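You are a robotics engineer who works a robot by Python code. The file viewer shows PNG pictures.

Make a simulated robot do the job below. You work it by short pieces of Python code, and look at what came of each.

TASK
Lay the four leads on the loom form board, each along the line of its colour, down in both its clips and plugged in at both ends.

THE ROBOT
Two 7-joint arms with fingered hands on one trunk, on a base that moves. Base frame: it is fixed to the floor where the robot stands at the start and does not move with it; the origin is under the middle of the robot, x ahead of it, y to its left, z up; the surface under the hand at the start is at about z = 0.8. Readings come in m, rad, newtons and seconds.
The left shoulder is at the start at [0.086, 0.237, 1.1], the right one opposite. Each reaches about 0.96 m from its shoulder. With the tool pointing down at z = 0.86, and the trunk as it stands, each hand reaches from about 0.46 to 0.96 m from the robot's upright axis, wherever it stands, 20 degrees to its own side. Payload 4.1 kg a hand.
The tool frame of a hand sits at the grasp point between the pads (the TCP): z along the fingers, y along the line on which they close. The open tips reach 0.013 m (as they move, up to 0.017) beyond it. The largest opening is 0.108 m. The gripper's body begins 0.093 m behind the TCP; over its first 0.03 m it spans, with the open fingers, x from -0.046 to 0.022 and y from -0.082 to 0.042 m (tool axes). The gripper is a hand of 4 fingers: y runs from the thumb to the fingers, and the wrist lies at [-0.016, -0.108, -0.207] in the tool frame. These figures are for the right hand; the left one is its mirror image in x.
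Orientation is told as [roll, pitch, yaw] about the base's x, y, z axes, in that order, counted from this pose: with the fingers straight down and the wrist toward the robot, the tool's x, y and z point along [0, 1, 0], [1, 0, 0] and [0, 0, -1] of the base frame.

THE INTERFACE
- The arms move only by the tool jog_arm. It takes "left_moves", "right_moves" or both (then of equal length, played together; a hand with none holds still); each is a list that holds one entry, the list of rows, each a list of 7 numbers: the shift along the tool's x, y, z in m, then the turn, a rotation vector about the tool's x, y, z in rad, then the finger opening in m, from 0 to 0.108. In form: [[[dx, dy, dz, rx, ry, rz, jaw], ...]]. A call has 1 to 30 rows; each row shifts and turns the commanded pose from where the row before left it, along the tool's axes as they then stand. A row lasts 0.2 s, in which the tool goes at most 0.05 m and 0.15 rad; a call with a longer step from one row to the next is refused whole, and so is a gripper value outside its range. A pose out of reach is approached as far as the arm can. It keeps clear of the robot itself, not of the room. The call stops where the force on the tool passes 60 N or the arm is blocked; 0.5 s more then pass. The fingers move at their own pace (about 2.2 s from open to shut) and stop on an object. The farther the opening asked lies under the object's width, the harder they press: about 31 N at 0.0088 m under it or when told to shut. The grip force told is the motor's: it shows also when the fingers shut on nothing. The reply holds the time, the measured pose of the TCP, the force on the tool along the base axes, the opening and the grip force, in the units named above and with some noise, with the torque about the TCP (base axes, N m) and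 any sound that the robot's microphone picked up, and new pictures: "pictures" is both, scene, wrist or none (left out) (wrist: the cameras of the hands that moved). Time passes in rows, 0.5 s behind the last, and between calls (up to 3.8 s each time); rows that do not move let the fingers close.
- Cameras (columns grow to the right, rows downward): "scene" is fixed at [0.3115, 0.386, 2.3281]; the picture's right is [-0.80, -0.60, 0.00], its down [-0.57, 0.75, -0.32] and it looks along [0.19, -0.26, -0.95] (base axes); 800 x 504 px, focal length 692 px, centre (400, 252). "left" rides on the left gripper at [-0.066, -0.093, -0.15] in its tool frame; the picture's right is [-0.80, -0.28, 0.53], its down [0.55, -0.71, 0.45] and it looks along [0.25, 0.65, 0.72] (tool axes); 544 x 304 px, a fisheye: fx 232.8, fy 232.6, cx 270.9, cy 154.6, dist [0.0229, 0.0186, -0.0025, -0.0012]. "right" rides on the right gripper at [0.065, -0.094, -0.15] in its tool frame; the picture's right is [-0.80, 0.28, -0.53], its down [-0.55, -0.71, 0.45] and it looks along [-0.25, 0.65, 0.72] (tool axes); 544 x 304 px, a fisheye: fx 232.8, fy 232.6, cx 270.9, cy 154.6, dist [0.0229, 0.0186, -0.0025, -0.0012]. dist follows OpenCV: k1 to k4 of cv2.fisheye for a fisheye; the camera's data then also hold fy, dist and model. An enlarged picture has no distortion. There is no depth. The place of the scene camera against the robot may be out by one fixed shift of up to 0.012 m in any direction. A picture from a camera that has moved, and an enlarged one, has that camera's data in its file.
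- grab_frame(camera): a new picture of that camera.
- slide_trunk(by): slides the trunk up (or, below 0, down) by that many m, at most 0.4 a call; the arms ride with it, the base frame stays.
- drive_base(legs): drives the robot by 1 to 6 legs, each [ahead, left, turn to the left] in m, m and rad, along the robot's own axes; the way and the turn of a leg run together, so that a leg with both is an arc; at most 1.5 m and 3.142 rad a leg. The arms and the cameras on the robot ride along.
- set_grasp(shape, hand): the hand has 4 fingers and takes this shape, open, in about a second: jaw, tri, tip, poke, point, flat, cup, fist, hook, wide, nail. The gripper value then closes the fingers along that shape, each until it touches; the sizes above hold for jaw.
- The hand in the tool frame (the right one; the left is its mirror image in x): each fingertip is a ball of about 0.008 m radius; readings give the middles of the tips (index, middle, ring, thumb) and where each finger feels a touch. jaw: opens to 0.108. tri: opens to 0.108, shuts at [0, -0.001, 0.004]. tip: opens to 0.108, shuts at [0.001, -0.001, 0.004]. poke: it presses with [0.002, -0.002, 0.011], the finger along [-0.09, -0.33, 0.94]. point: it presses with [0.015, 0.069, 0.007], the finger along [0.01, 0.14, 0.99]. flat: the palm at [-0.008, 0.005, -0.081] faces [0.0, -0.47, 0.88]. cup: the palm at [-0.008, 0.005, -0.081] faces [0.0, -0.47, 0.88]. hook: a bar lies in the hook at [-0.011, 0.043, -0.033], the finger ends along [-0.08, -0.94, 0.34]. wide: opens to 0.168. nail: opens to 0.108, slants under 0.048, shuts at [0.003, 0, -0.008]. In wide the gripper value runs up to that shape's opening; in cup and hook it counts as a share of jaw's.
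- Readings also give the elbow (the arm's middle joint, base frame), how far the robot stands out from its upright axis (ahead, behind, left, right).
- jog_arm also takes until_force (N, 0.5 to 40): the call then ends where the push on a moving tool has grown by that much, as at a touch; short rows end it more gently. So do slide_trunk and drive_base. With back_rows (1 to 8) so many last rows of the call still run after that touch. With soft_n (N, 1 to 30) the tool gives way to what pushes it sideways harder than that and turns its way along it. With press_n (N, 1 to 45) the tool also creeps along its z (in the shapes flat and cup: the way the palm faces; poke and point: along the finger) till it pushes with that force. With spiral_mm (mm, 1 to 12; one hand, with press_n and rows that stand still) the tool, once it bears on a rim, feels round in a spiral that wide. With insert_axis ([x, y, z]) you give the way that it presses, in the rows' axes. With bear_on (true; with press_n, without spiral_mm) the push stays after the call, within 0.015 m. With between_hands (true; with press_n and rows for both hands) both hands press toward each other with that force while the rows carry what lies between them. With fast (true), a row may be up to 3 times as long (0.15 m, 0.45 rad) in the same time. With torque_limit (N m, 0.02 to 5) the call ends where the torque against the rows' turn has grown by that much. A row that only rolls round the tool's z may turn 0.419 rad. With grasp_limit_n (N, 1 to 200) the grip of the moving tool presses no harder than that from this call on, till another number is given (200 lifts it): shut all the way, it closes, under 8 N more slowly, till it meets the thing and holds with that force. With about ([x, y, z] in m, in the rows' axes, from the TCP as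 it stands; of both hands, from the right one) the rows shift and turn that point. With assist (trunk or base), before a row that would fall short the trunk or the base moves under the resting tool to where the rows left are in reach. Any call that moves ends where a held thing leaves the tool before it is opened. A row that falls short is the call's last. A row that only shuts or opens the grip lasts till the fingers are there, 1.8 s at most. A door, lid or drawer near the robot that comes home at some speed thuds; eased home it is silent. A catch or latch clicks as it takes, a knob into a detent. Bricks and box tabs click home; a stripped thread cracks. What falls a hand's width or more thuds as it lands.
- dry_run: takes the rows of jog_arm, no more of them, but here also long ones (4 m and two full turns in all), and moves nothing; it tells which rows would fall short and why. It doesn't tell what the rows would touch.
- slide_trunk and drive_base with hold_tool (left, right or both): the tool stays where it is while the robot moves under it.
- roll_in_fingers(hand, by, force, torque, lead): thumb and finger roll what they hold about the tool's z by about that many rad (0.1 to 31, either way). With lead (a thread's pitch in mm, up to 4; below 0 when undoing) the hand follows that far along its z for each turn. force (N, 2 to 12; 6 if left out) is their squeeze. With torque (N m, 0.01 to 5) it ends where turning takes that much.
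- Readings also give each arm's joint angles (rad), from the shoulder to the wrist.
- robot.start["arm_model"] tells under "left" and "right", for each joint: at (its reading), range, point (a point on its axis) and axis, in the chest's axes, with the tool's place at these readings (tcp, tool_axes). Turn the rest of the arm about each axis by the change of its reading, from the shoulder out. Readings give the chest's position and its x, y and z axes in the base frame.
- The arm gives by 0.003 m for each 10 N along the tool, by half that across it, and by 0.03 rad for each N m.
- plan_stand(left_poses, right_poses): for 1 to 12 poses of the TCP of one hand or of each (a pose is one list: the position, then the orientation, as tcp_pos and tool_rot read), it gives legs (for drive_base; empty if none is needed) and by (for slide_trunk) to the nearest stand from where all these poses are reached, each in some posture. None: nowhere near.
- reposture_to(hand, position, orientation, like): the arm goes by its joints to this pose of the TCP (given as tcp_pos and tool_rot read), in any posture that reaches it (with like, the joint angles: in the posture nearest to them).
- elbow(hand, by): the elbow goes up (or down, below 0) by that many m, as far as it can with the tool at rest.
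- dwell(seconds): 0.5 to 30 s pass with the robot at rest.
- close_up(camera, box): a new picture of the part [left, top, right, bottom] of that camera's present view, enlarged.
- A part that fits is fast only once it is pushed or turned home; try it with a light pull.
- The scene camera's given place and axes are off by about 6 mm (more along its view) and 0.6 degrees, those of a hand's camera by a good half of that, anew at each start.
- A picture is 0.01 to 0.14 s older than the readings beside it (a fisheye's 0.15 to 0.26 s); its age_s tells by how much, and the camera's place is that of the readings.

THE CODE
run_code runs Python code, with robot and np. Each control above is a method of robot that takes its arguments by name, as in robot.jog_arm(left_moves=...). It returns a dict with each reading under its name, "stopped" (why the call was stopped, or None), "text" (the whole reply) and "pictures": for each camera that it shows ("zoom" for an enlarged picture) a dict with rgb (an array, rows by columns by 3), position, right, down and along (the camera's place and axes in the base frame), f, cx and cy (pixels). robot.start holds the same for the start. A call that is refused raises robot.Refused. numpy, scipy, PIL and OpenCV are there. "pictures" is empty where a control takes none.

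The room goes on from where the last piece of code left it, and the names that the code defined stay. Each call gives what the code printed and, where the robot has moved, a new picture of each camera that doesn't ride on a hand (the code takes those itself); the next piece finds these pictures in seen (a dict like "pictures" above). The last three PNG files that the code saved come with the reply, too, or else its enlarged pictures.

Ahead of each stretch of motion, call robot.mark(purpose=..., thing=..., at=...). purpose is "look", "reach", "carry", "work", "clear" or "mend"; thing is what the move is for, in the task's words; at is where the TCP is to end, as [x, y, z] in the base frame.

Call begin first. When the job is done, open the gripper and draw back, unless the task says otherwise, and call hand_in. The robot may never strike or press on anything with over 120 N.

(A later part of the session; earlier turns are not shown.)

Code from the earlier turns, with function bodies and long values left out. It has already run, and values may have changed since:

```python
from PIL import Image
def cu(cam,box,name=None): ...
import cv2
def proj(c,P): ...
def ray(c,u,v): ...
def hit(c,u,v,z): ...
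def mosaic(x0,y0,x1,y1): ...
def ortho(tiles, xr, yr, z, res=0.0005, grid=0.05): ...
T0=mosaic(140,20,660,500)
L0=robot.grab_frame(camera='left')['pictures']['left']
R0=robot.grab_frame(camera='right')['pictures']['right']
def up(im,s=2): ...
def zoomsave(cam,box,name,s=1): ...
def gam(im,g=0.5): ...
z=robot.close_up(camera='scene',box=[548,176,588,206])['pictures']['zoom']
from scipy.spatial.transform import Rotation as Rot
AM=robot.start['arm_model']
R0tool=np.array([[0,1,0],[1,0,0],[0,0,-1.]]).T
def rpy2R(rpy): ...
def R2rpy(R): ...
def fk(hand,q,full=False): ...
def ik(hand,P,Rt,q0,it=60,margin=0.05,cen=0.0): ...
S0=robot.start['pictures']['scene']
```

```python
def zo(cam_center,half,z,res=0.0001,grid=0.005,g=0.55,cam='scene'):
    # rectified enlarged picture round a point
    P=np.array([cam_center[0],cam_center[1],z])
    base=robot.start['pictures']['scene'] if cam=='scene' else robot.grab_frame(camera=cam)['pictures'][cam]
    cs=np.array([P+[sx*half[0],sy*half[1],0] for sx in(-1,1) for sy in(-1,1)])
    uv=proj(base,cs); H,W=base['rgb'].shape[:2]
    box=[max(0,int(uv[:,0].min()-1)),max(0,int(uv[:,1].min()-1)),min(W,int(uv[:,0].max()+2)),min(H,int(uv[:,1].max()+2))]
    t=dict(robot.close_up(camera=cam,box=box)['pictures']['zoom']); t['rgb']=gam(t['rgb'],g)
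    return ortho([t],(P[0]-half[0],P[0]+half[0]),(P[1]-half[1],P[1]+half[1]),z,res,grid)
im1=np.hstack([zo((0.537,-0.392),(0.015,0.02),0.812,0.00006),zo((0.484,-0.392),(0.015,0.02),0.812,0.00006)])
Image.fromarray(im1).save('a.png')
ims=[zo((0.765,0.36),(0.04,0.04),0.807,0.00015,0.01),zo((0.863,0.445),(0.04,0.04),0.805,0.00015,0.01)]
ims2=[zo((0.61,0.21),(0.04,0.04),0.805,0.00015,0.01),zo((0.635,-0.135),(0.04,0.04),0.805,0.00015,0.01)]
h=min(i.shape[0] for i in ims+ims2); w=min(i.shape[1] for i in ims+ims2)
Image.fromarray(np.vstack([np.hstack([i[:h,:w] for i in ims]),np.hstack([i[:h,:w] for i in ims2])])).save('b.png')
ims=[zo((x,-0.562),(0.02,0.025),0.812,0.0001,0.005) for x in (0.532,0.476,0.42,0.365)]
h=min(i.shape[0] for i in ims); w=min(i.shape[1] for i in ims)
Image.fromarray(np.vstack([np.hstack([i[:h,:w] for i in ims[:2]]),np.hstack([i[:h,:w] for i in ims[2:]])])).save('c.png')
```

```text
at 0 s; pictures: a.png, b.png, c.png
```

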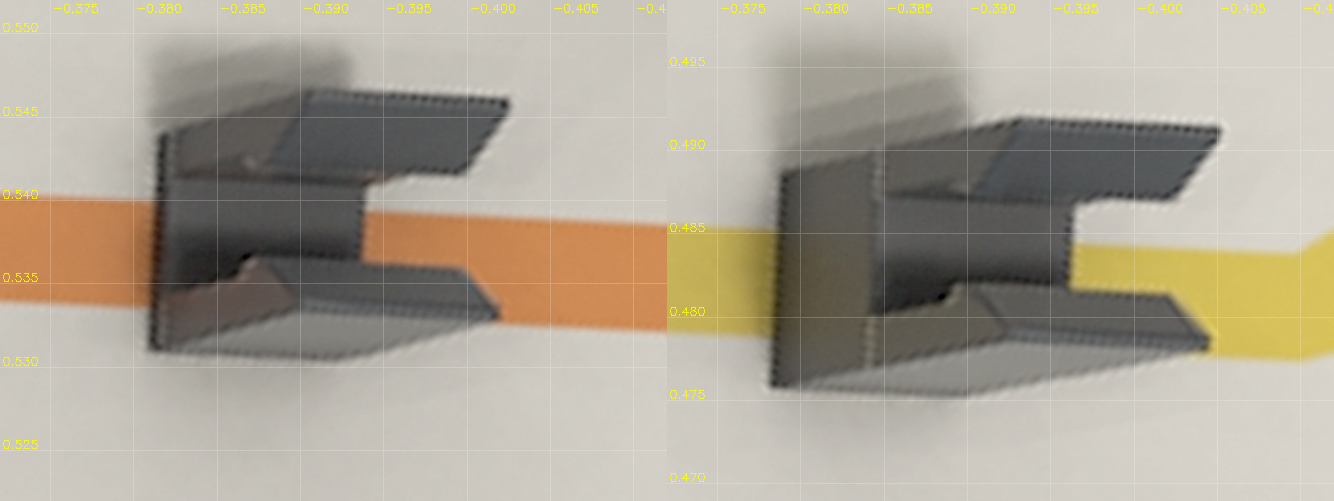

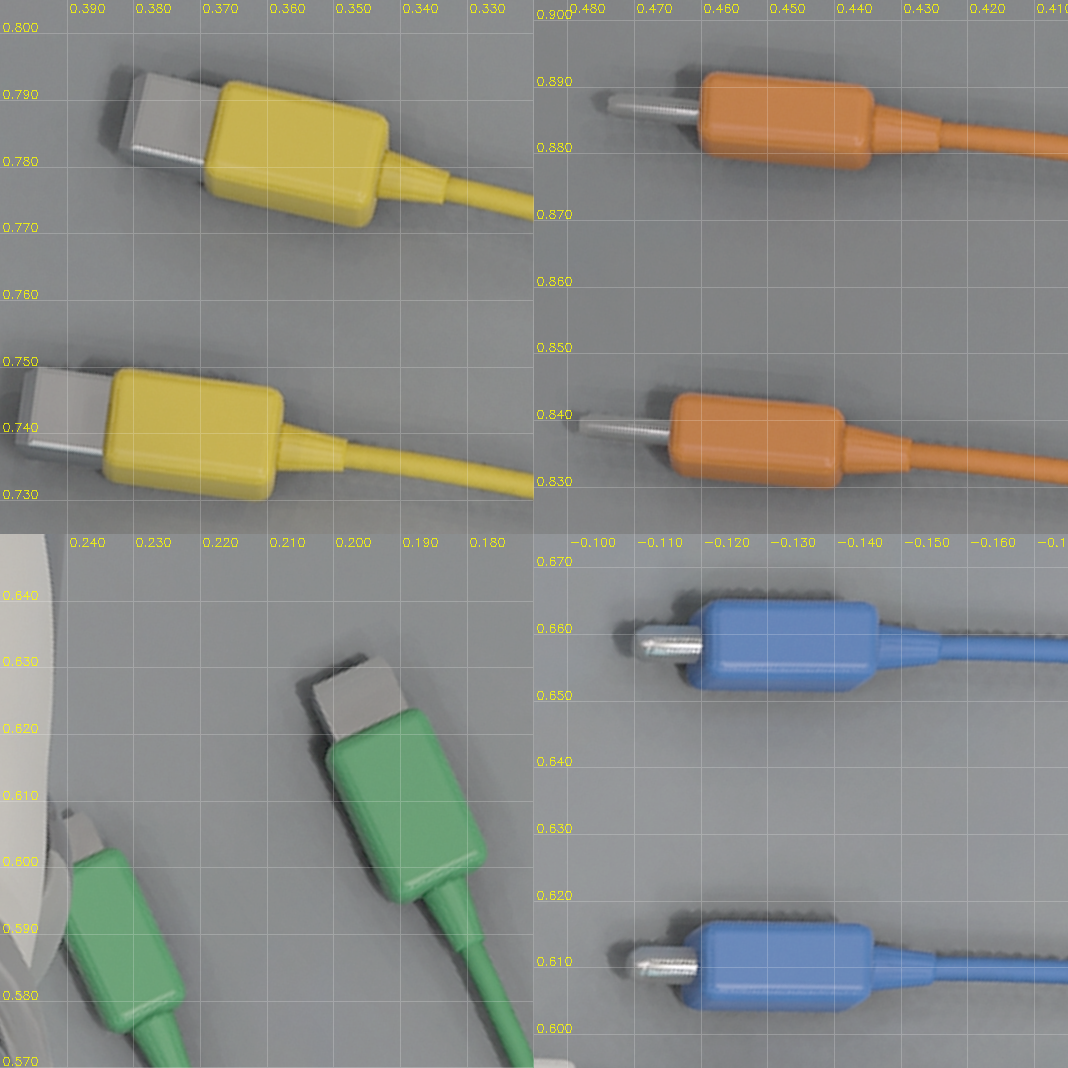

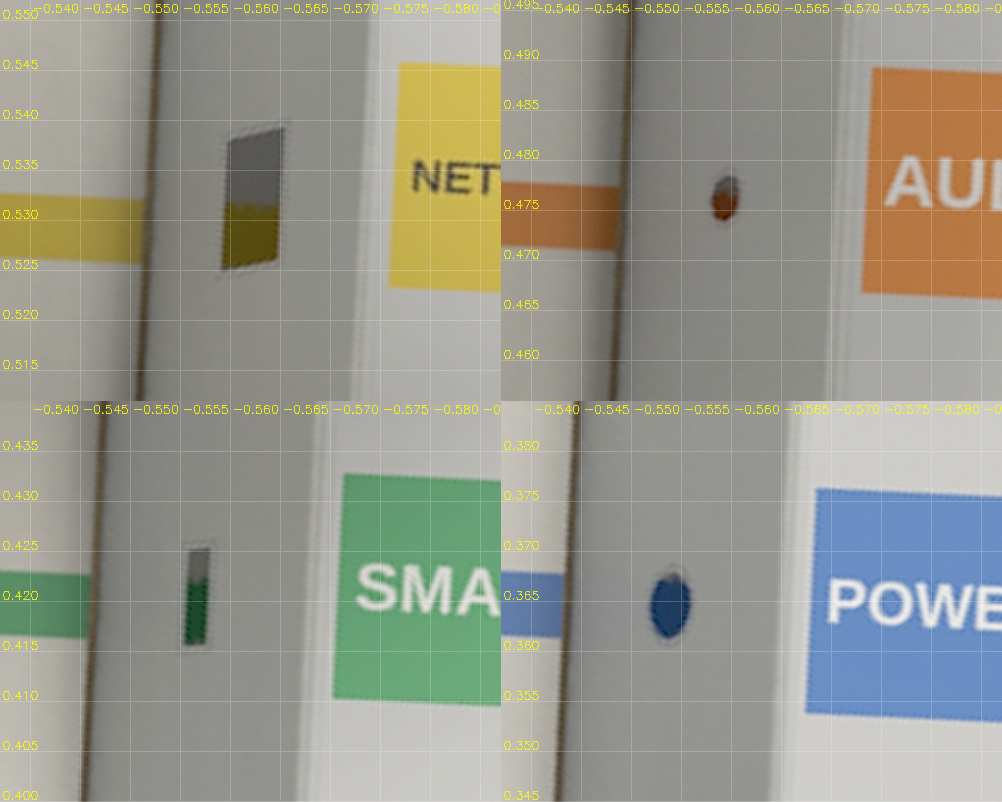

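```python
robot.mark(purpose='reach',thing='yellow lead',at=[0.725,0.17,0.815])
r=robot.set_grasp(shape='tip',hand='left'); print(r['text'])
r=robot.set_grasp(shape='nail',hand='right'); print(r['text'])
a=zoomsave('left',[170,80,340,304],'a.png',1.5)
b=zoomsave('right',[210,80,380,304],'b.png',1.5)
```

```text
clock: 0.9
left_tcp_pos: [0.552, 0.2978, 1.039]
left_tool_rot: [0.0, 0.004, 0.001]
left_wrist_force: [-0.6, 0.8, 0.5]
left_torque: [-0.01, 0.04, 0.0]
left_gripper_width: 0.1037
left_grasp_force: 0.0
left_shape: tip
left_fingertips: [[-0.0002, 0.0596, 0.0036], [0.0095, -0.0043, -0.0462], [0.0265, -0.0079, -0.0571], [0.0067, -0.0612, 0.0018]]
left_joint angles: [0.846, 1.133, -0.255, 2.368, 1.178, -1.874, 1.072]
left_elbow: [0.3034, 0.5447, 1.0376]
right_tcp_pos: [0.6598, -0.2308, 1.0999]
right_tool_rot: [0.001, 0.002, 0.0]
right_wrist_force: [-0.2, 0.4, 0.3]
right_torque: [-0.02, -0.01, -0.01]
right_gripper_width: 0.1077
right_grasp_force: 0.2
right_shape: jaw
right_fingertips: [[0.0091, 0.0613, 0.0047], [-0.0095, 0.0618, 0.0039], [-0.0283, 0.0622, -0.0004], [-0.0071, -0.0606, 0.002]]
right_joint angles: [1.422, 1.121, -0.749, 1.607, -1.887, 1.606, -2.419]
right_elbow: [0.3653, -0.4915, 1.1712]
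trunk travel left (down, up): [-0.6, 0.34]
robot x, y, heading: [-0.001, 0.0026, -0.0]
stands out: [0.741, 0.289, 0.627, 0.574]
chest position: [0.0035, 0.0008, 1.0924]
chest axes: [[1.0, 0.0, -0.004], [0.0, 1.0, -0.0002], [0.004, 0.0002, 1.0]]
clock: 1.8
left_tcp_pos: [0.552, 0.2977, 1.0389]
left_tool_rot: [0.0, 0.004, -0.001]
left_wrist_force: [-0.3, 0.1, -0.2]
left_torque: [0.01, -0.04, 0.02]
left_gripper_width: 0.1037
left_grasp_force: 0.1
left_shape: tip
left_fingertips: [[-0.0002, 0.0596, 0.0036], [0.0087, -0.0045, -0.0514], [0.0265, -0.0078, -0.0597], [0.0067, -0.0612, 0.0018]]
left_joint angles: [0.846, 1.133, -0.255, 2.368, 1.178, -1.874, 1.072]
left_elbow: [0.3034, 0.5447, 1.0376]
right_tcp_pos: [0.6597, -0.2309, 1.0999]
right_tool_rot: [0.001, 0.002, 0.0]
right_wrist_force: [0.3, 0.4, 0.4]
right_torque: [0.0, 0.02, 0.01]
right_gripper_width: 0.1
right_grasp_force: 0.1
right_shape: nail
right_fingertips: [[0.0, 0.061, 0.0029], [-0.0092, -0.0033, -0.0458], [-0.0285, -0.0071, -0.0574], [-0.0071, -0.0606, 0.002]]
right_joint angles: [1.422, 1.121, -0.749, 1.607, -1.887, 1.606, -2.417]
right_elbow: [0.3653, -0.4915, 1.1712]
trunk travel left (down, up): [-0.6, 0.34]
robot x, y, heading: [-0.001, 0.0026, -0.0]
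stands out: [0.73, 0.289, 0.627, 0.574]
chest position: [0.0035, 0.0008, 1.0924]
chest axes: [[1.0, 0.0, -0.004], [0.0, 1.0, -0.0002], [0.004, 0.0002, 1.0]]
at 3 s; pictures: scene, a.png, b.png
```

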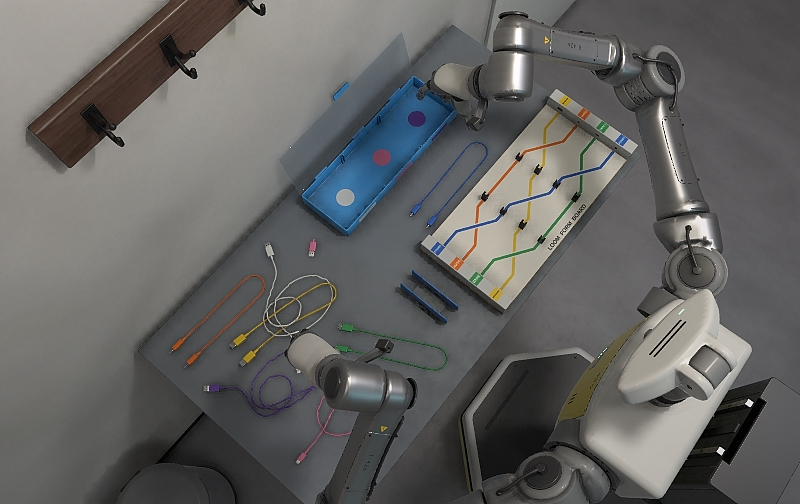

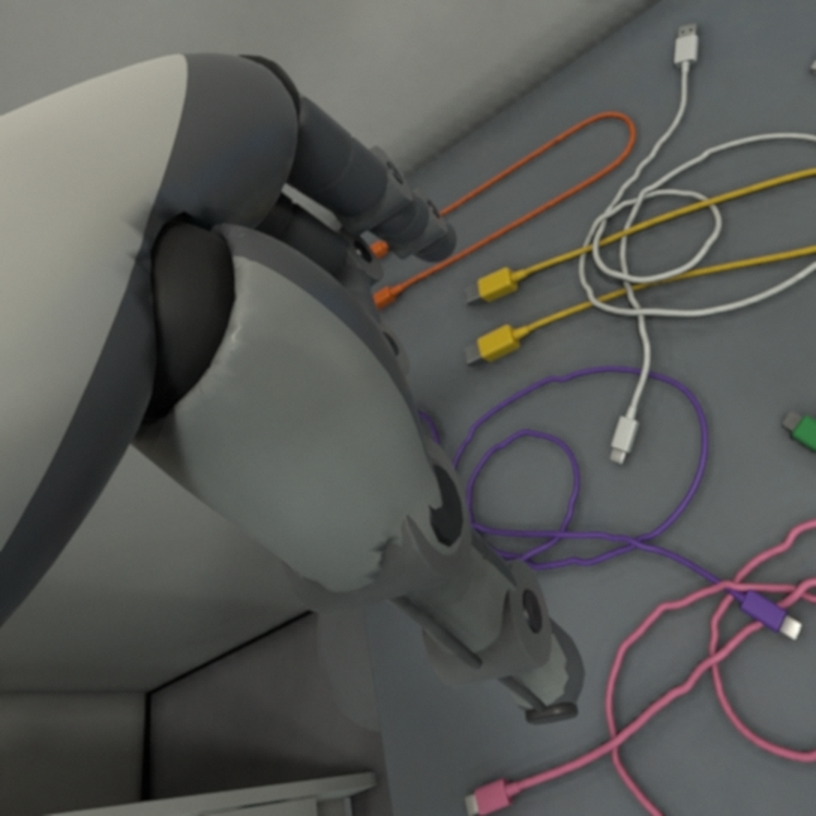

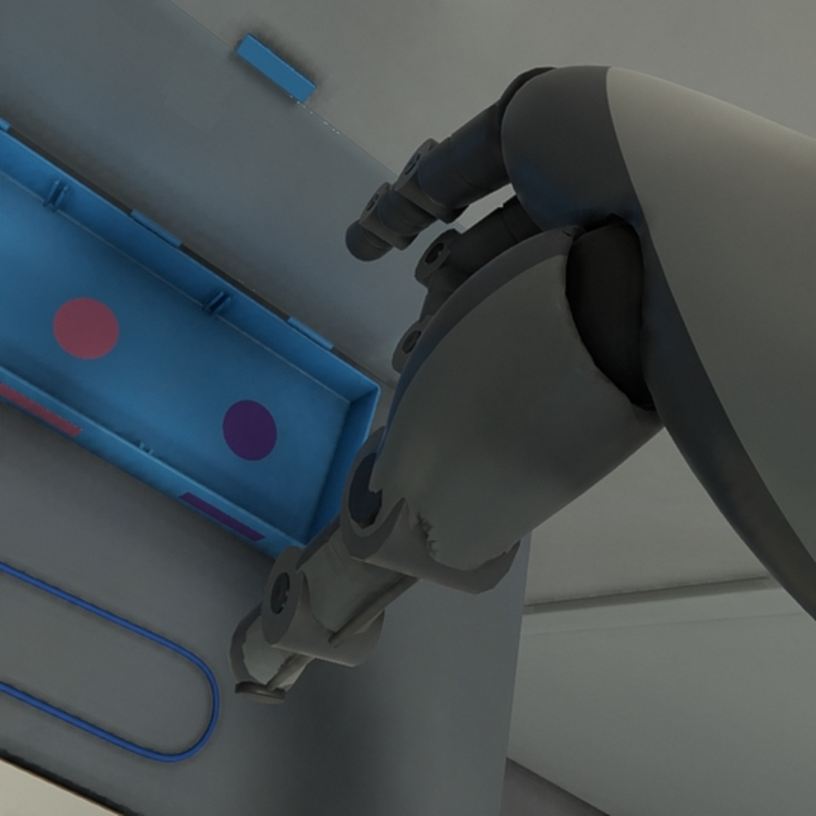

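```python
from scipy.interpolate import CubicSpline, PchipInterpolator
from scipy.spatial.transform import Slerp
ST={'r':r}
JAW={'left':0.108,'right':0.108}
def pose(hand,r=None):
    r=r or ST['r']; return np.array(r[hand+'_tcp_pos'],float), rpy2R(r[hand+'_tool_rot'])
def Rdeg(roll=0,pitch=0,yaw=0): return rpy2R(np.radians([roll,pitch,yaw]))
def brief(r):
    s='t=%.1f stopped=%s'%(r['clock'],r['stopped'])
    for h in('left','right'):
        s+='\n %s p=%s rpy=%s F=%s w=%.4f g=%.1f q=%s'%(h[0],np.round(r[h+'_tcp_pos'],4),np.round(np.degrees(r[h+'_tool_rot']),1),r[h+'_wrist_force'],r[h+'_gripper_width'],r[h+'_grasp_force'],np.round(r[h+'_joint angles'],2))
    std=('clock','left_','right_','trunk travel','robot x','stands out','chest')
    for l in r['text'].split('\n'):
        if not l.startswith(std) or 'touch' in l: s+='\n  * '+l
    print(s)
def path(hand,wps,v=0.16,w=0.5,n=None,start=None,ease=True):
    # wps: list of (pos, R or None, jaw or None); returns list of poses, one per row
    p0,Rr=start or pose(hand); Ps=[p0];Rs=[Rr];Js=[JAW[hand]]
    for wp in wps:
        wp=list(wp)+[None]*(3-len(wp))
        Ps.append(np.array(wp[0],float) if wp[0] is not None else Ps[-1]); Rs.append(wp[1] if wp[1] is not None else Rs[-1]); Js.append(wp[2] if wp[2] is not None else Js[-1])
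    d=[max(np.linalg.norm(Ps[i+1]-Ps[i])/v,np.linalg.norm(Rot.from_matrix(Rs[i+1]@Rs[i].T).as_rotvec())/w,1e-3) for i in range(len(Ps)-1)]
    s=np.r_[0,np.cumsum(d)]
    if n is None: n=max(2,int(np.ceil(s[-1]/0.2))+(1 if ease else 0))
    k=np.arange(n)+0.5
    sp=np.minimum(1,np.minimum(k,n-k)/1.8) if ease else np.ones(n)
    u=np.cumsum(sp)/sp.sum()*s[-1]; u[-1]=s[-1]
    fP=PchipInterpolator(s,np.array(Ps)); fR=Slerp(s,Rot.from_matrix(np.array(Rs)))
    return [(fP(x),fR(x).as_matrix(),float(np.interp(x,s,Js))) for x in u]
def torows(hand,poses,start=None):
    p,R=start or pose(hand); rows=[]
    for P,Rn,j in poses:
        rows.append([float(x) for x in np.r_[R.T@(P-p),Rot.from_matrix(R.T@Rn).as_rotvec(),j]]); p,R=P,Rn
    return rows
def mkrows(L=None,R=None,v=0.16,w=0.5,n=None,ease=True,tail=0):
    W={h:x for h,x in(('left',L),('right',R)) if x is not None}
    n=n or max(len(path(h,x,v,w,None,None,ease)) for h,x in W.items())
    while True:
        rows={h:torows(h,path(h,x,v,w,n,None,ease)) for h,x in W.items()}
        if all(np.linalg.norm(q[:3])<0.0495 and np.linalg.norm(q[3:6])<0.148 for rr in rows.values() for q in rr): break
        n+=1
    for h in rows: rows[h]+=[[0,0,0,0,0,0,rows[h][-1][6]]]*tail
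    return rows
def jog(rows,quiet=False,**kw):
    n=len(next(iter(rows.values())))
    for i in range(0,n,30):
        r=robot.jog_arm(**{h+'_moves':[x[i:i+30]] for h,x in rows.items()},**kw); ST['r']=r
        for h,x in rows.items(): JAW[h]=x[i:i+30][-1][6]
        if r['stopped']: break
    if not quiet: brief(r)
    return r
def go(L=None,R=None,v=0.16,w=0.5,n=None,ease=True,tail=0,quiet=False,**kw):
    return jog(mkrows(L,R,v,w,n,ease,tail),quiet,**kw)
def dry(L=None,R=None,v=0.2,w=0.6):
    rows=mkrows(L,R,v,w)
    if len(next(iter(rows.values())))>30:
        W={h:x for h,x in(('left',L),('right',R)) if x is not None}
        rows={h:torows(h,path(h,x,v,w,30)) for h,x in W.items()}
    r=robot.dry_run(**{h+'_moves':[x] for h,x in rows.items()}); print(r['text']); return r
def tri(obs):
    A=np.zeros((3,3));b=np.zeros(3)
    for c,u,v in obs:
        d=ray(c,u,v);M=np.eye(3)-np.outer(d,d);A+=M;b+=M@np.array(c['position'])
    P=np.linalg.solve(A,b)
    return P,[float(np.linalg.norm(np.cross(P-c['position'],ray(c,u,v)))) for c,u,v in obs]
i1=zo((0.76,0.25),(0.14,0.16),0.803,0.0004,0.02,g=0.8)
i2=zo((0.76,0.25),(0.14,0.16),0.803,0.0004,0.02,g=0.8,cam='left')
Image.fromarray(np.hstack([i1,i2])).save('a.png'); WHITE0=i1
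dry(L=[([0.728,0.178,0.87],Rdeg(yaw=-20),0.035),([0.728,0.178,0.812],None,None),([0.75,0.28,1.0],None,None),([0.70,0.25,1.25],None,None)])
```

```text
every row is in reach
left fingertips at the last pose, as now bent (base frame): [[0.754, 0.228, 1.248], [0.697, 0.259, 1.303], [0.701, 0.277, 1.312], [0.643, 0.277, 1.25]]
at 6 s; pictures: scene, a.png
```

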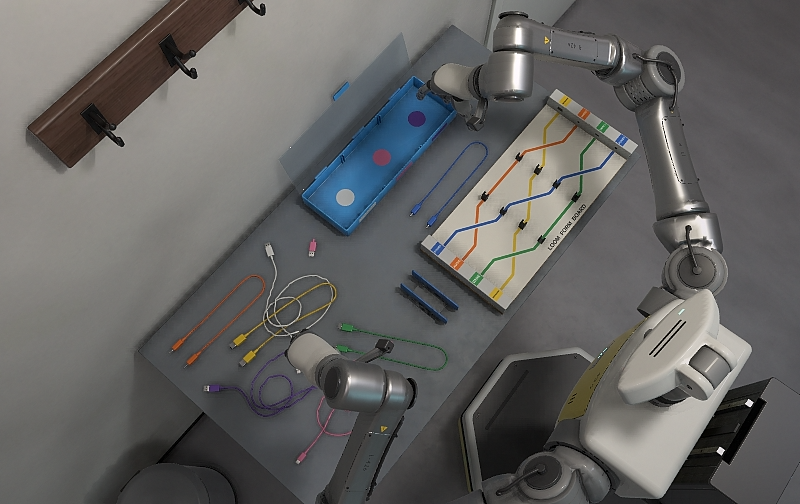

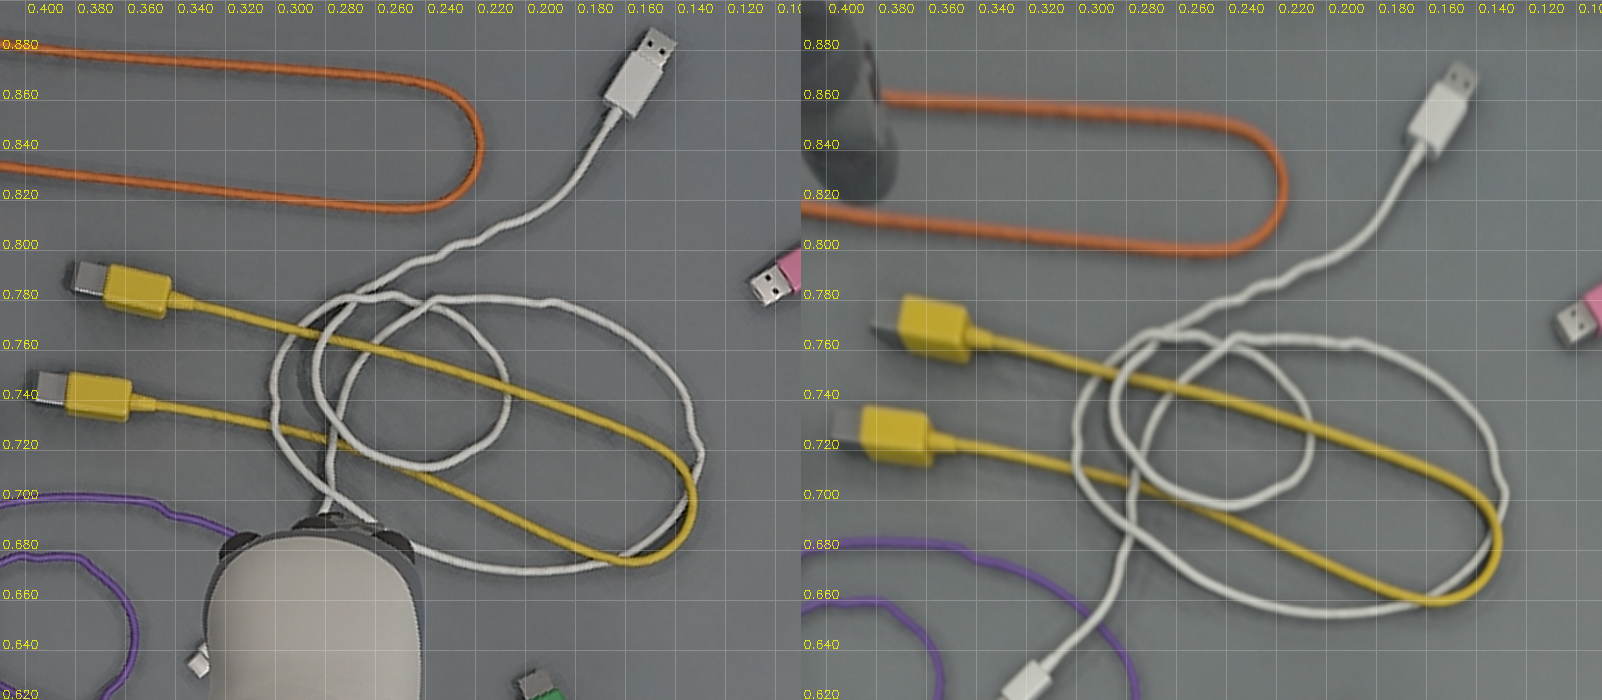

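```python
i1=zo((0.60,-0.10),(0.09,0.10),0.805,0.0004,0.02,g=0.8)
i2=zo((0.60,-0.10),(0.09,0.10),0.805,0.0004,0.02,g=0.8,cam='left')
i3=zo((0.60,-0.10),(0.09,0.10),0.805,0.0004,0.02,g=0.8,cam='right')
j1=zo((0.80,0.10),(0.09,0.10),0.803,0.0004,0.02,g=0.8)
j2=zo((0.80,0.10),(0.09,0.10),0.803,0.0004,0.02,g=0.8,cam='left')
j3=zo((0.80,0.10),(0.09,0.10),0.803,0.0004,0.02,g=0.8,cam='right')
def grid_(rows):
    h=min(i.shape[0] for r_ in rows for i in r_); w=min(i.shape[1] for r_ in rows for i in r_)
    return Image.fromarray(np.vstack([np.hstack([i[:h,:w] for i in r_]) for r_ in rows]))
grid_([[i1,i2,i3],[j1,j2,j3]]).save('a.png')
```

```text
at 10 s; pictures: a.png
```

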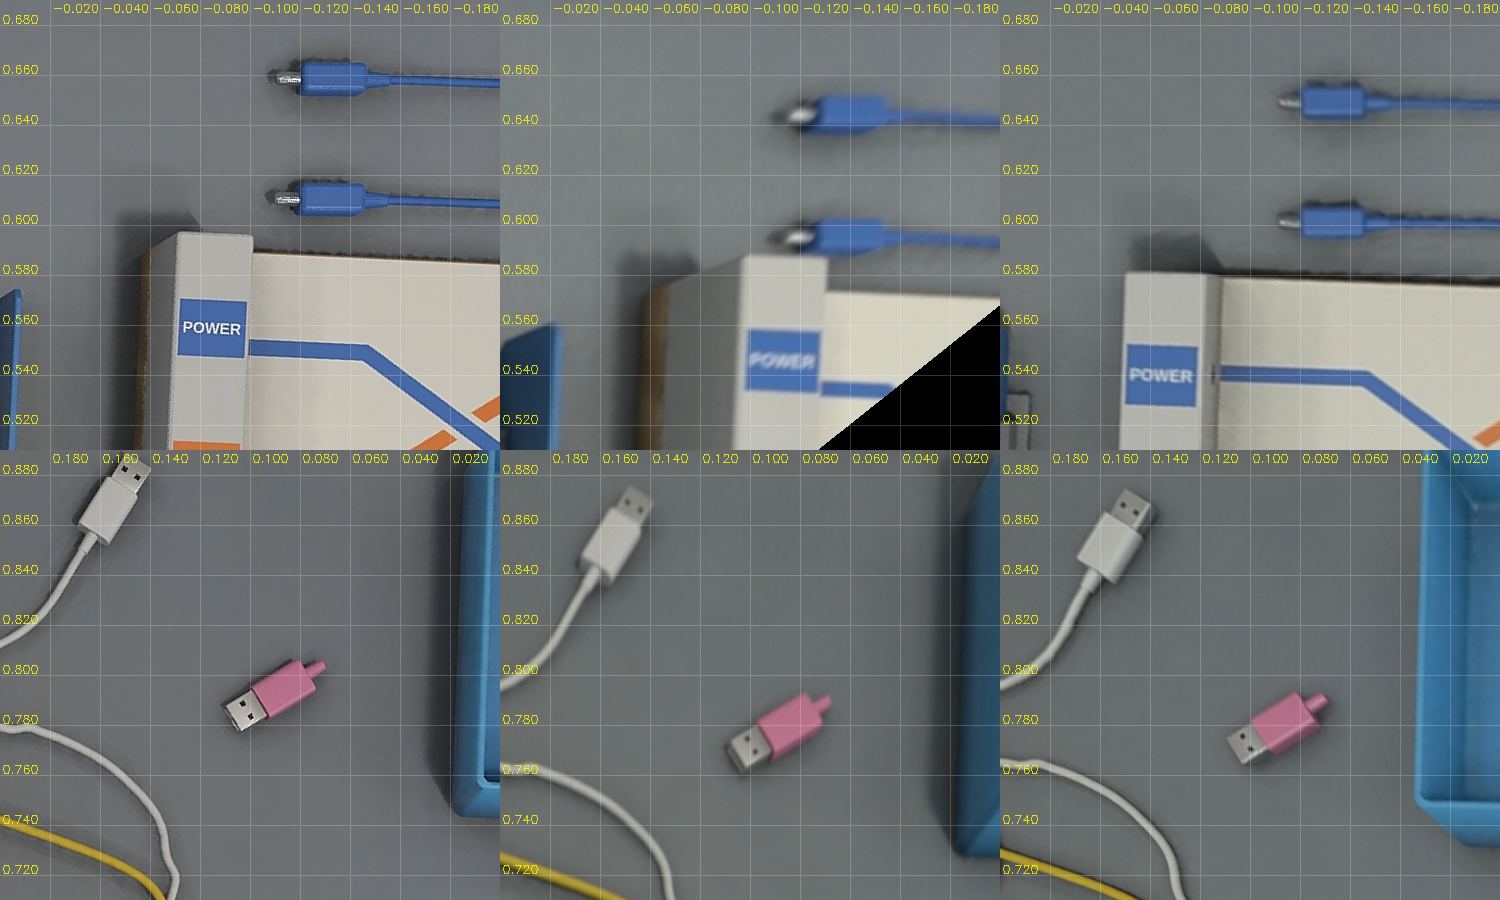

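```python
robot.mark(purpose='reach',thing='yellow lead',at=[0.713,0.177,0.812])
r=go(L=[([0.69,0.195,0.92],Rdeg(yaw=-16),0.045),([0.713,0.177,0.852],Rdeg(yaw=-20),0.03)],v=0.18)
r=robot.dwell(seconds=0.5); ST['r']=r; print(r['left_fingertips'],r['left_gripper_width'])
def tips(hand,r=None):
    r=r or ST['r']; p,R=pose(hand,r); t=np.array(r[hand+'_fingertips']); return p+t@R.T
def look(cam,P,half=0.04,marks=(),g=0.75,circles=()):
    # enlarged picture round base point P, with marks
    base=robot.start['pictures']['scene'] if cam=='scene' else robot.grab_frame(camera=cam)['pictures'][cam]
    P=np.array(P,float); uv=proj(base,P); d=np.linalg.norm(P-base['position']); s=base['f']*half/d
    H,W=base['rgb'].shape[:2]
    box=[max(0,int(uv[0]-s)),max(0,int(uv[1]-s)),min(W,int(uv[0]+s+1)),min(H,int(uv[1]+s+1))]
    z=robot.close_up(camera=cam,box=box)['pictures']['zoom']; im=gam(z['rgb'],g).copy()
    for m in marks:
        u=proj(z,m); cv2.drawMarker(im,(int(round(u[0])),int(round(u[1]))),(255,0,255),cv2.MARKER_CROSS,9,1)
    for m in circles:
        u=proj(z,m); rr=z['f']*0.008/((m-z['position'])@z['along']); cv2.circle(im,(int(round(u[0])),int(round(u[1]))),int(rr),(0,255,255),1)
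    return z,im
tp=tips('left')
z,im=look('left',pose('left')[0]+[0,0,-0.02],0.06,marks=[[0.713,0.177,0.805]],circles=[tp[0],tp[3]]); up(im,1.6).save('a.png')
i2=zo((0.72,0.19),(0.07,0.08),0.805,0.0002,0.01,g=0.8,cam='left'); Image.fromarray(i2).save('b.png')
```

```text
t=12.6 stopped=None
 l p=[0.7137 0.1763 0.8544] rpy=[ -0.2  -0.1 -19.7] F=[1.2, -0.1, 0.4] w=0.0301 g=0.0 q=[ 0.9   0.8  -0.76  1.84  0.82 -1.32  0.68]
 r p=[ 0.6598 -0.2316  1.0996] rpy=[0.1 0.1 0. ] F=[0.2, -0.5, 1.1] w=0.1000 g=0.3 q=[ 1.42  1.12 -0.75  1.61 -1.89  1.6  -2.42]
  * left joints allow a turn about the tool's z of: [2.269, -2.443]
[[0.0002, 0.0223, 0.0035], [0.0087, -0.0045, -0.0514], [0.0264, -0.0063, -0.0587], [0.0009, -0.0228, 0.0034]] 0.0302
at 14 s; pictures: scene, a.png, b.png
```

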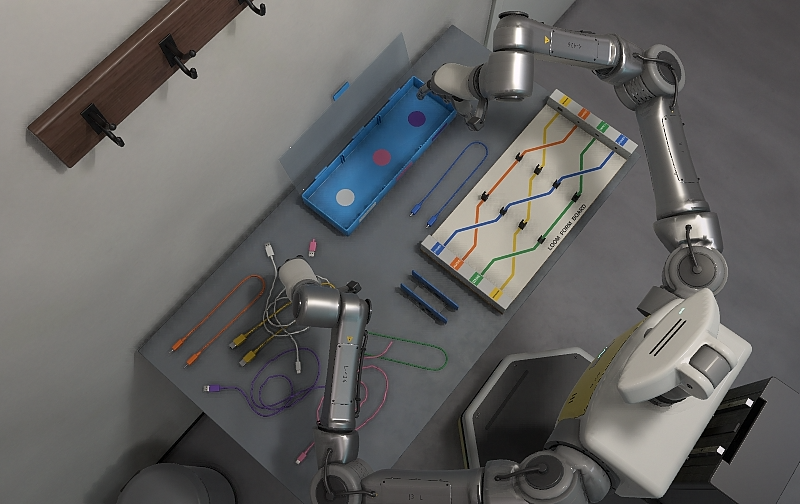

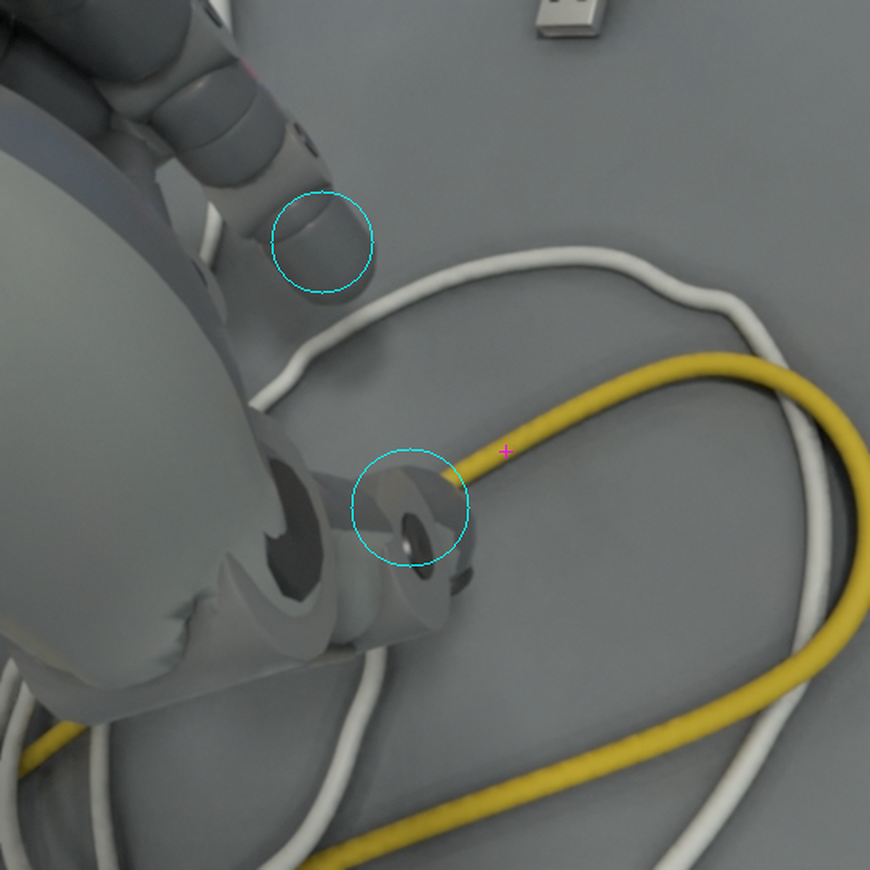

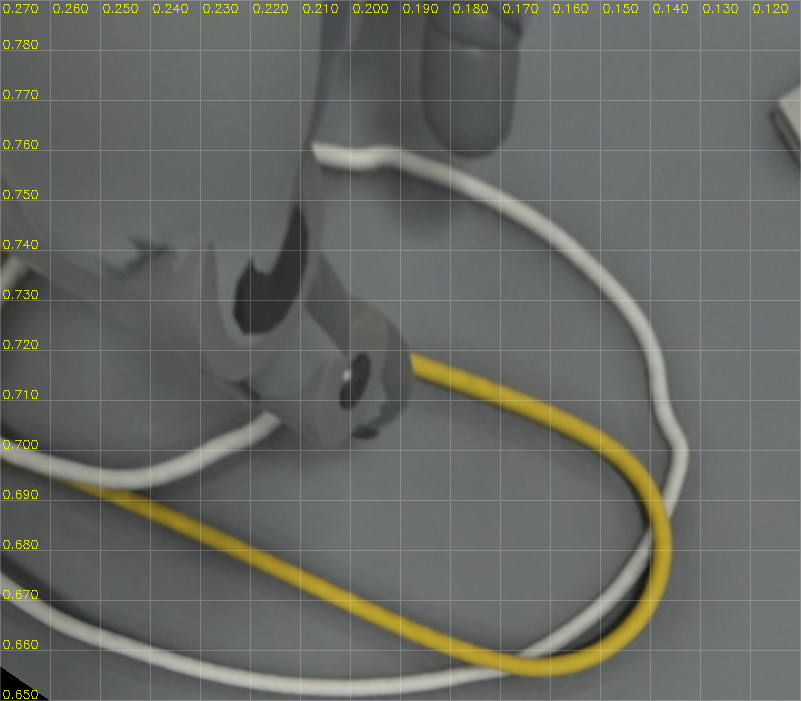

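```python
r=go(L=[([0.715,0.177,0.822],Rdeg(yaw=-20),0.02)],v=0.08,quiet=True)
r=go(L=[([0.715,0.177,0.806],Rdeg(yaw=-20),0.02)],v=0.012,ease=False,until_force=2.5)
print(r['left_fingertips'])
tp=tips('left'); print(tp)
z,im=look('left',pose('left')[0],0.04,circles=[tp[0],tp[3]]); up(im,1.5).save('a.png')
```

```text
t=19.2 stopped=stopped in row 6 (left hand): the force on the tool changed by as much as was asked; the commanded pose now lies on the row's line, as far along as the tool got
 l p=[0.715  0.1773 0.8146] rpy=[  0.2  -0.2 -20.2] F=[0.2, -0.2, 0.0] w=0.0199 g=0.0 q=[ 0.84  0.77 -0.78  1.81  0.76 -1.26  0.66]
 r p=[ 0.6599 -0.2316  1.0995] rpy=[0.1 0.1 0. ] F=[0.5, -0.5, 0.4] w=0.1000 g=0.0 q=[ 1.42  1.12 -0.75  1.61 -1.89  1.6  -2.42]
  * left joints allow a turn about the tool's z of: [2.094, -2.443]
  * stopped in row 6 (left hand): the force on the tool changed by as much as was asked; the commanded pose now lies on the row's line, as far along as the tool got
[[0.0001, 0.0181, 0.0043], [0.009, -0.005, -0.0494], [0.0275, -0.007, -0.0597], [0.0013, -0.0178, 0.0033]]
[[0.73203501 0.17114408 0.81035464]
 [0.71322937 0.18738579 0.86401156]
 [0.71770855 0.20541816 0.87436096]
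 [0.69875975 0.1846794  0.81125053]]
at 20 s; pictures: scene, a.png
```

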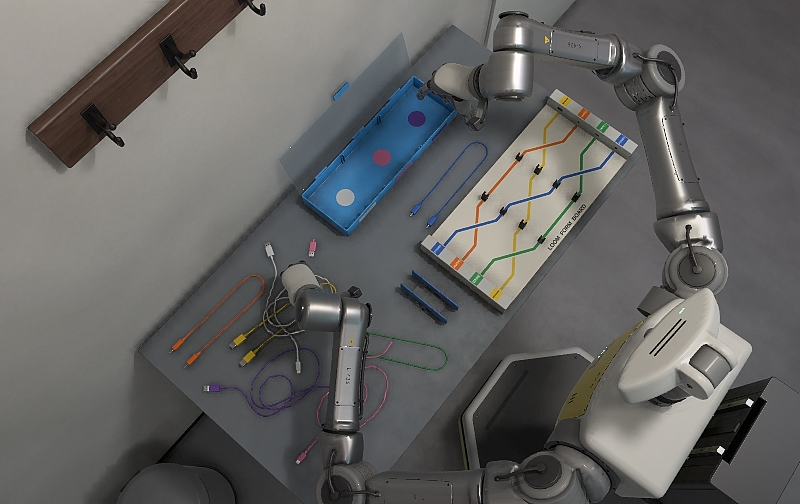

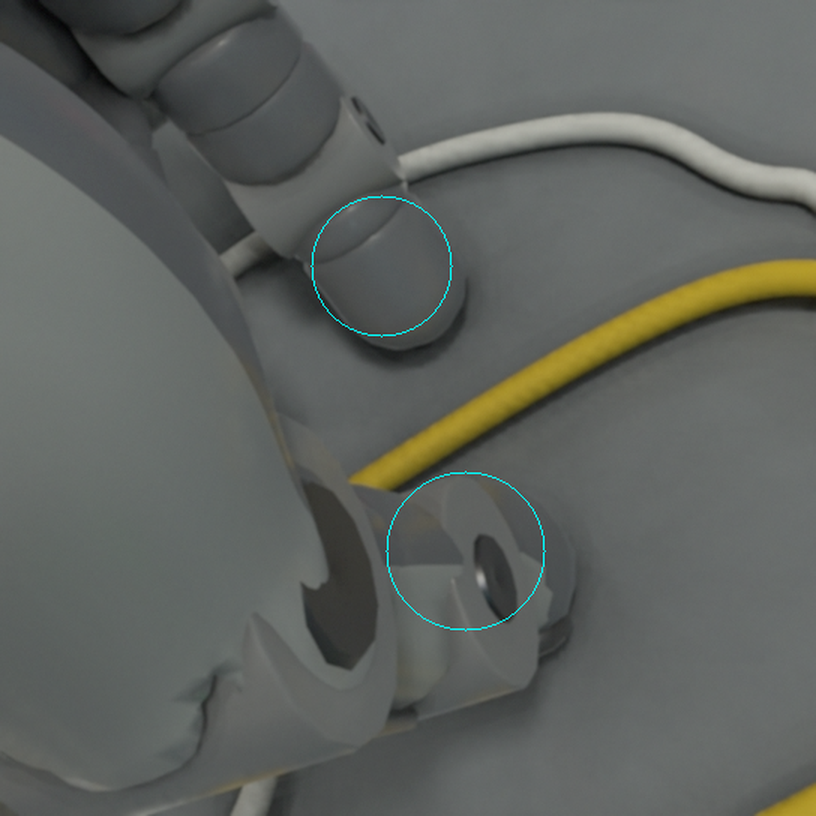

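```python
robot.mark(purpose='carry',thing='yellow lead',at=[0.735,0.25,0.93])
r=jog({'left':[[0,0,0.0006,0,0,0,0.02],[0,0,0,0,0,0,0.0]]},grasp_limit_n=14)
print(r['left_fingertips'])
r=go(L=[([0.716,0.181,0.83],None,0.0),([0.722,0.197,0.865],None,0.0)],v=0.05)
print(r['left_fingertips'])
z,im=look('left',pose('left')[0]+[0.01,0.02,-0.05],0.11); up(im,1.5).save('a.png')
z,im=look('scene',[0.76,0.27,0.82],0.13); up(im,1.5).save('b.png')
```

```text
t=20.5 stopped=None
 l p=[0.7151 0.1773 0.8148] rpy=[  0.2  -0.2 -20.2] F=[0.3, -0.1, 0.6] w=0.0063 g=0.1 q=[ 0.84  0.77 -0.78  1.81  0.76 -1.26  0.66]
 r p=[ 0.6598 -0.2316  1.0996] rpy=[0.1 0.1 0. ] F=[-0.5, 0.6, -0.1] w=0.1000 g=0.0 q=[ 1.42  1.12 -0.75  1.61 -1.89  1.6  -2.42]
  * left_touch: [[-0.0035, 0.0128, 0.0141], -, -, -]
  * left joints allow a turn about the tool's z of: [2.094, -2.443]
[[-0.0012, 0.011, 0.0051], [0.009, -0.005, -0.0494], [0.0275, -0.007, -0.0597], [-0.0012, -0.0114, 0.0026]]
t=22.4 stopped=None
 l p=[0.7214 0.1965 0.8625] rpy=[  0.2  -0.2 -20.2] F=[0.2, -0.6, 0.3] w=0.0001 g=14.2 q=[ 0.9   0.82 -0.73  1.82  0.86 -1.31  0.62]
 r p=[ 0.6598 -0.2315  1.0996] rpy=[0.1 0.1 0. ] F=[-0.2, -0.1, 0.3] w=0.1000 g=0.0 q=[ 1.42  1.12 -0.75  1.61 -1.89  1.6  -2.42]
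  * left joints allow a turn about the tool's z of: [2.094, -2.618]
[[-0.0014, 0.0024, 0.0042], [0.0087, -0.0031, -0.0639], [0.027, -0.0045, -0.0707], [-0.0026, -0.0037, 0.0036]]
at 23 s; pictures: scene, a.png, b.png
```

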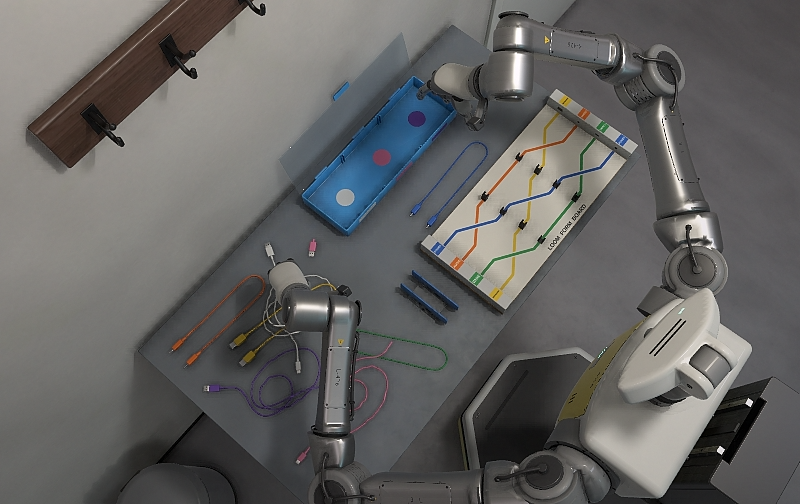

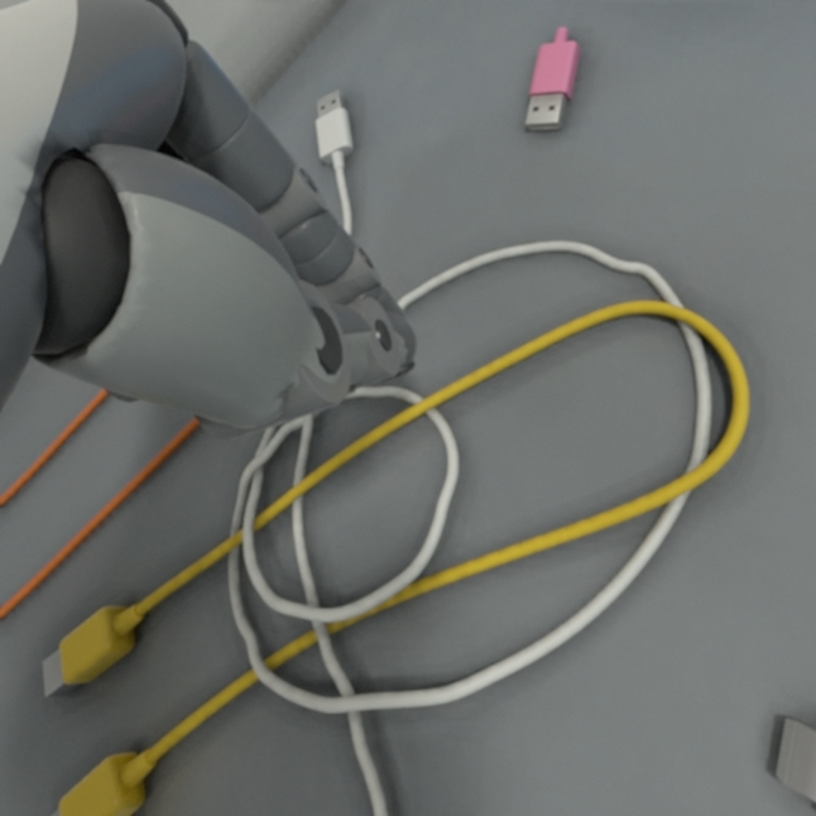

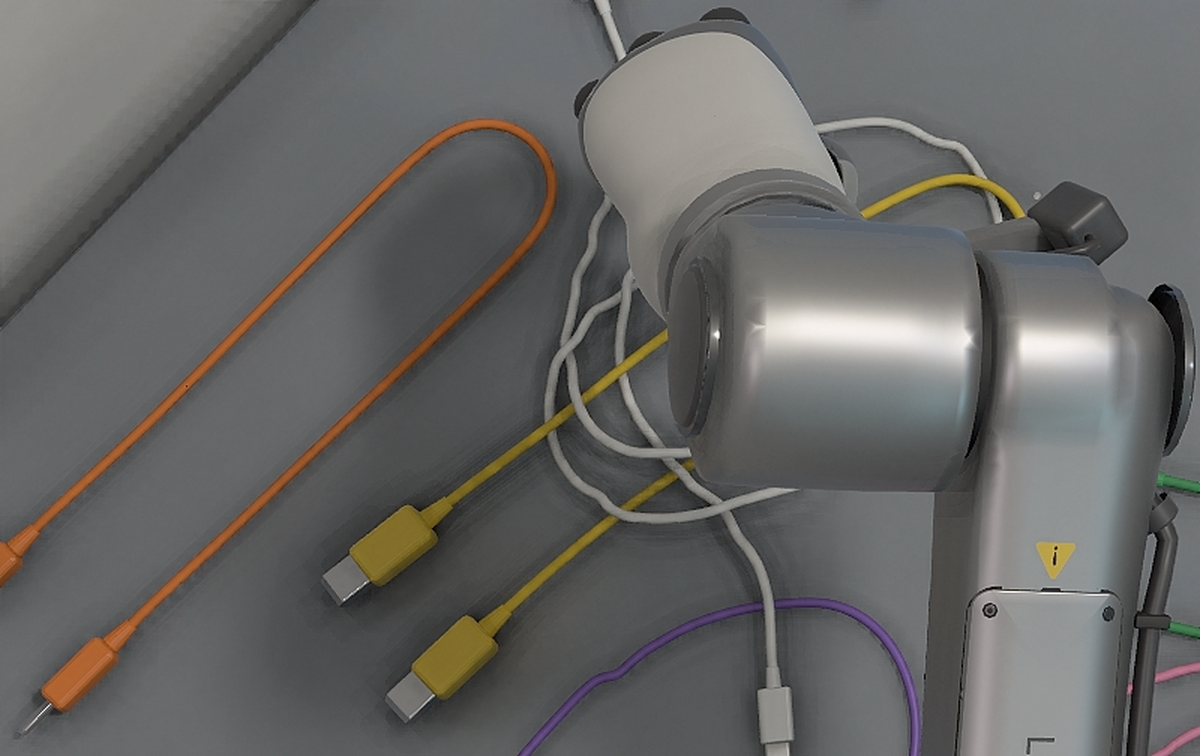

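```python
robot.mark(purpose='mend',thing='yellow lead',at=[0.7145,0.177,0.8143])
r=go(L=[([0.7155,0.179,0.835],Rdeg(yaw=-20),0.014),([0.7145,0.177,0.8165],Rdeg(yaw=-20),0.014)],v=0.07,quiet=True)
r=jog({'left':[[0,0,0,0,0,0,0.014]]*1+[[0,0,0,0,0,0,0.0]]*5},grasp_limit_n=10,press_n=2)
print(r['left_fingertips'])
tp=tips('left'); print(tp)
z,im=look('left',pose('left')[0],0.04); up(im,1.5).save('a.png')
```

```text
t=27.5 stopped=None
 l p=[0.7146 0.1761 0.8135] rpy=[ -0.1   0.1 -20.1] F=[0.6, 0.5, 1.9] w=0.0001 g=9.5 q=[ 0.84  0.77 -0.78  1.8   0.77 -1.26  0.65]
 r p=[ 0.6598 -0.2316  1.0996] rpy=[0.1 0.1 0. ] F=[-0.2, 0.4, -0.2] w=0.1000 g=0.1 q=[ 1.42  1.12 -0.75  1.61 -1.89  1.6  -2.42]
  * left joints allow a turn about the tool's z of: [2.094, -1.222]
[[-0.0027, 0.0037, 0.0047], [0.0089, -0.0029, -0.0624], [0.0278, -0.0047, -0.0694], [-0.0019, -0.0039, 0.0032]]
[[0.71714222 0.17228776 0.80880171]
 [0.715029   0.18555065 0.87588494]
 [0.71983022 0.20393273 0.88284893]
 [0.71027975 0.17564758 0.81030771]]
at 28 s; pictures: scene, a.png
```

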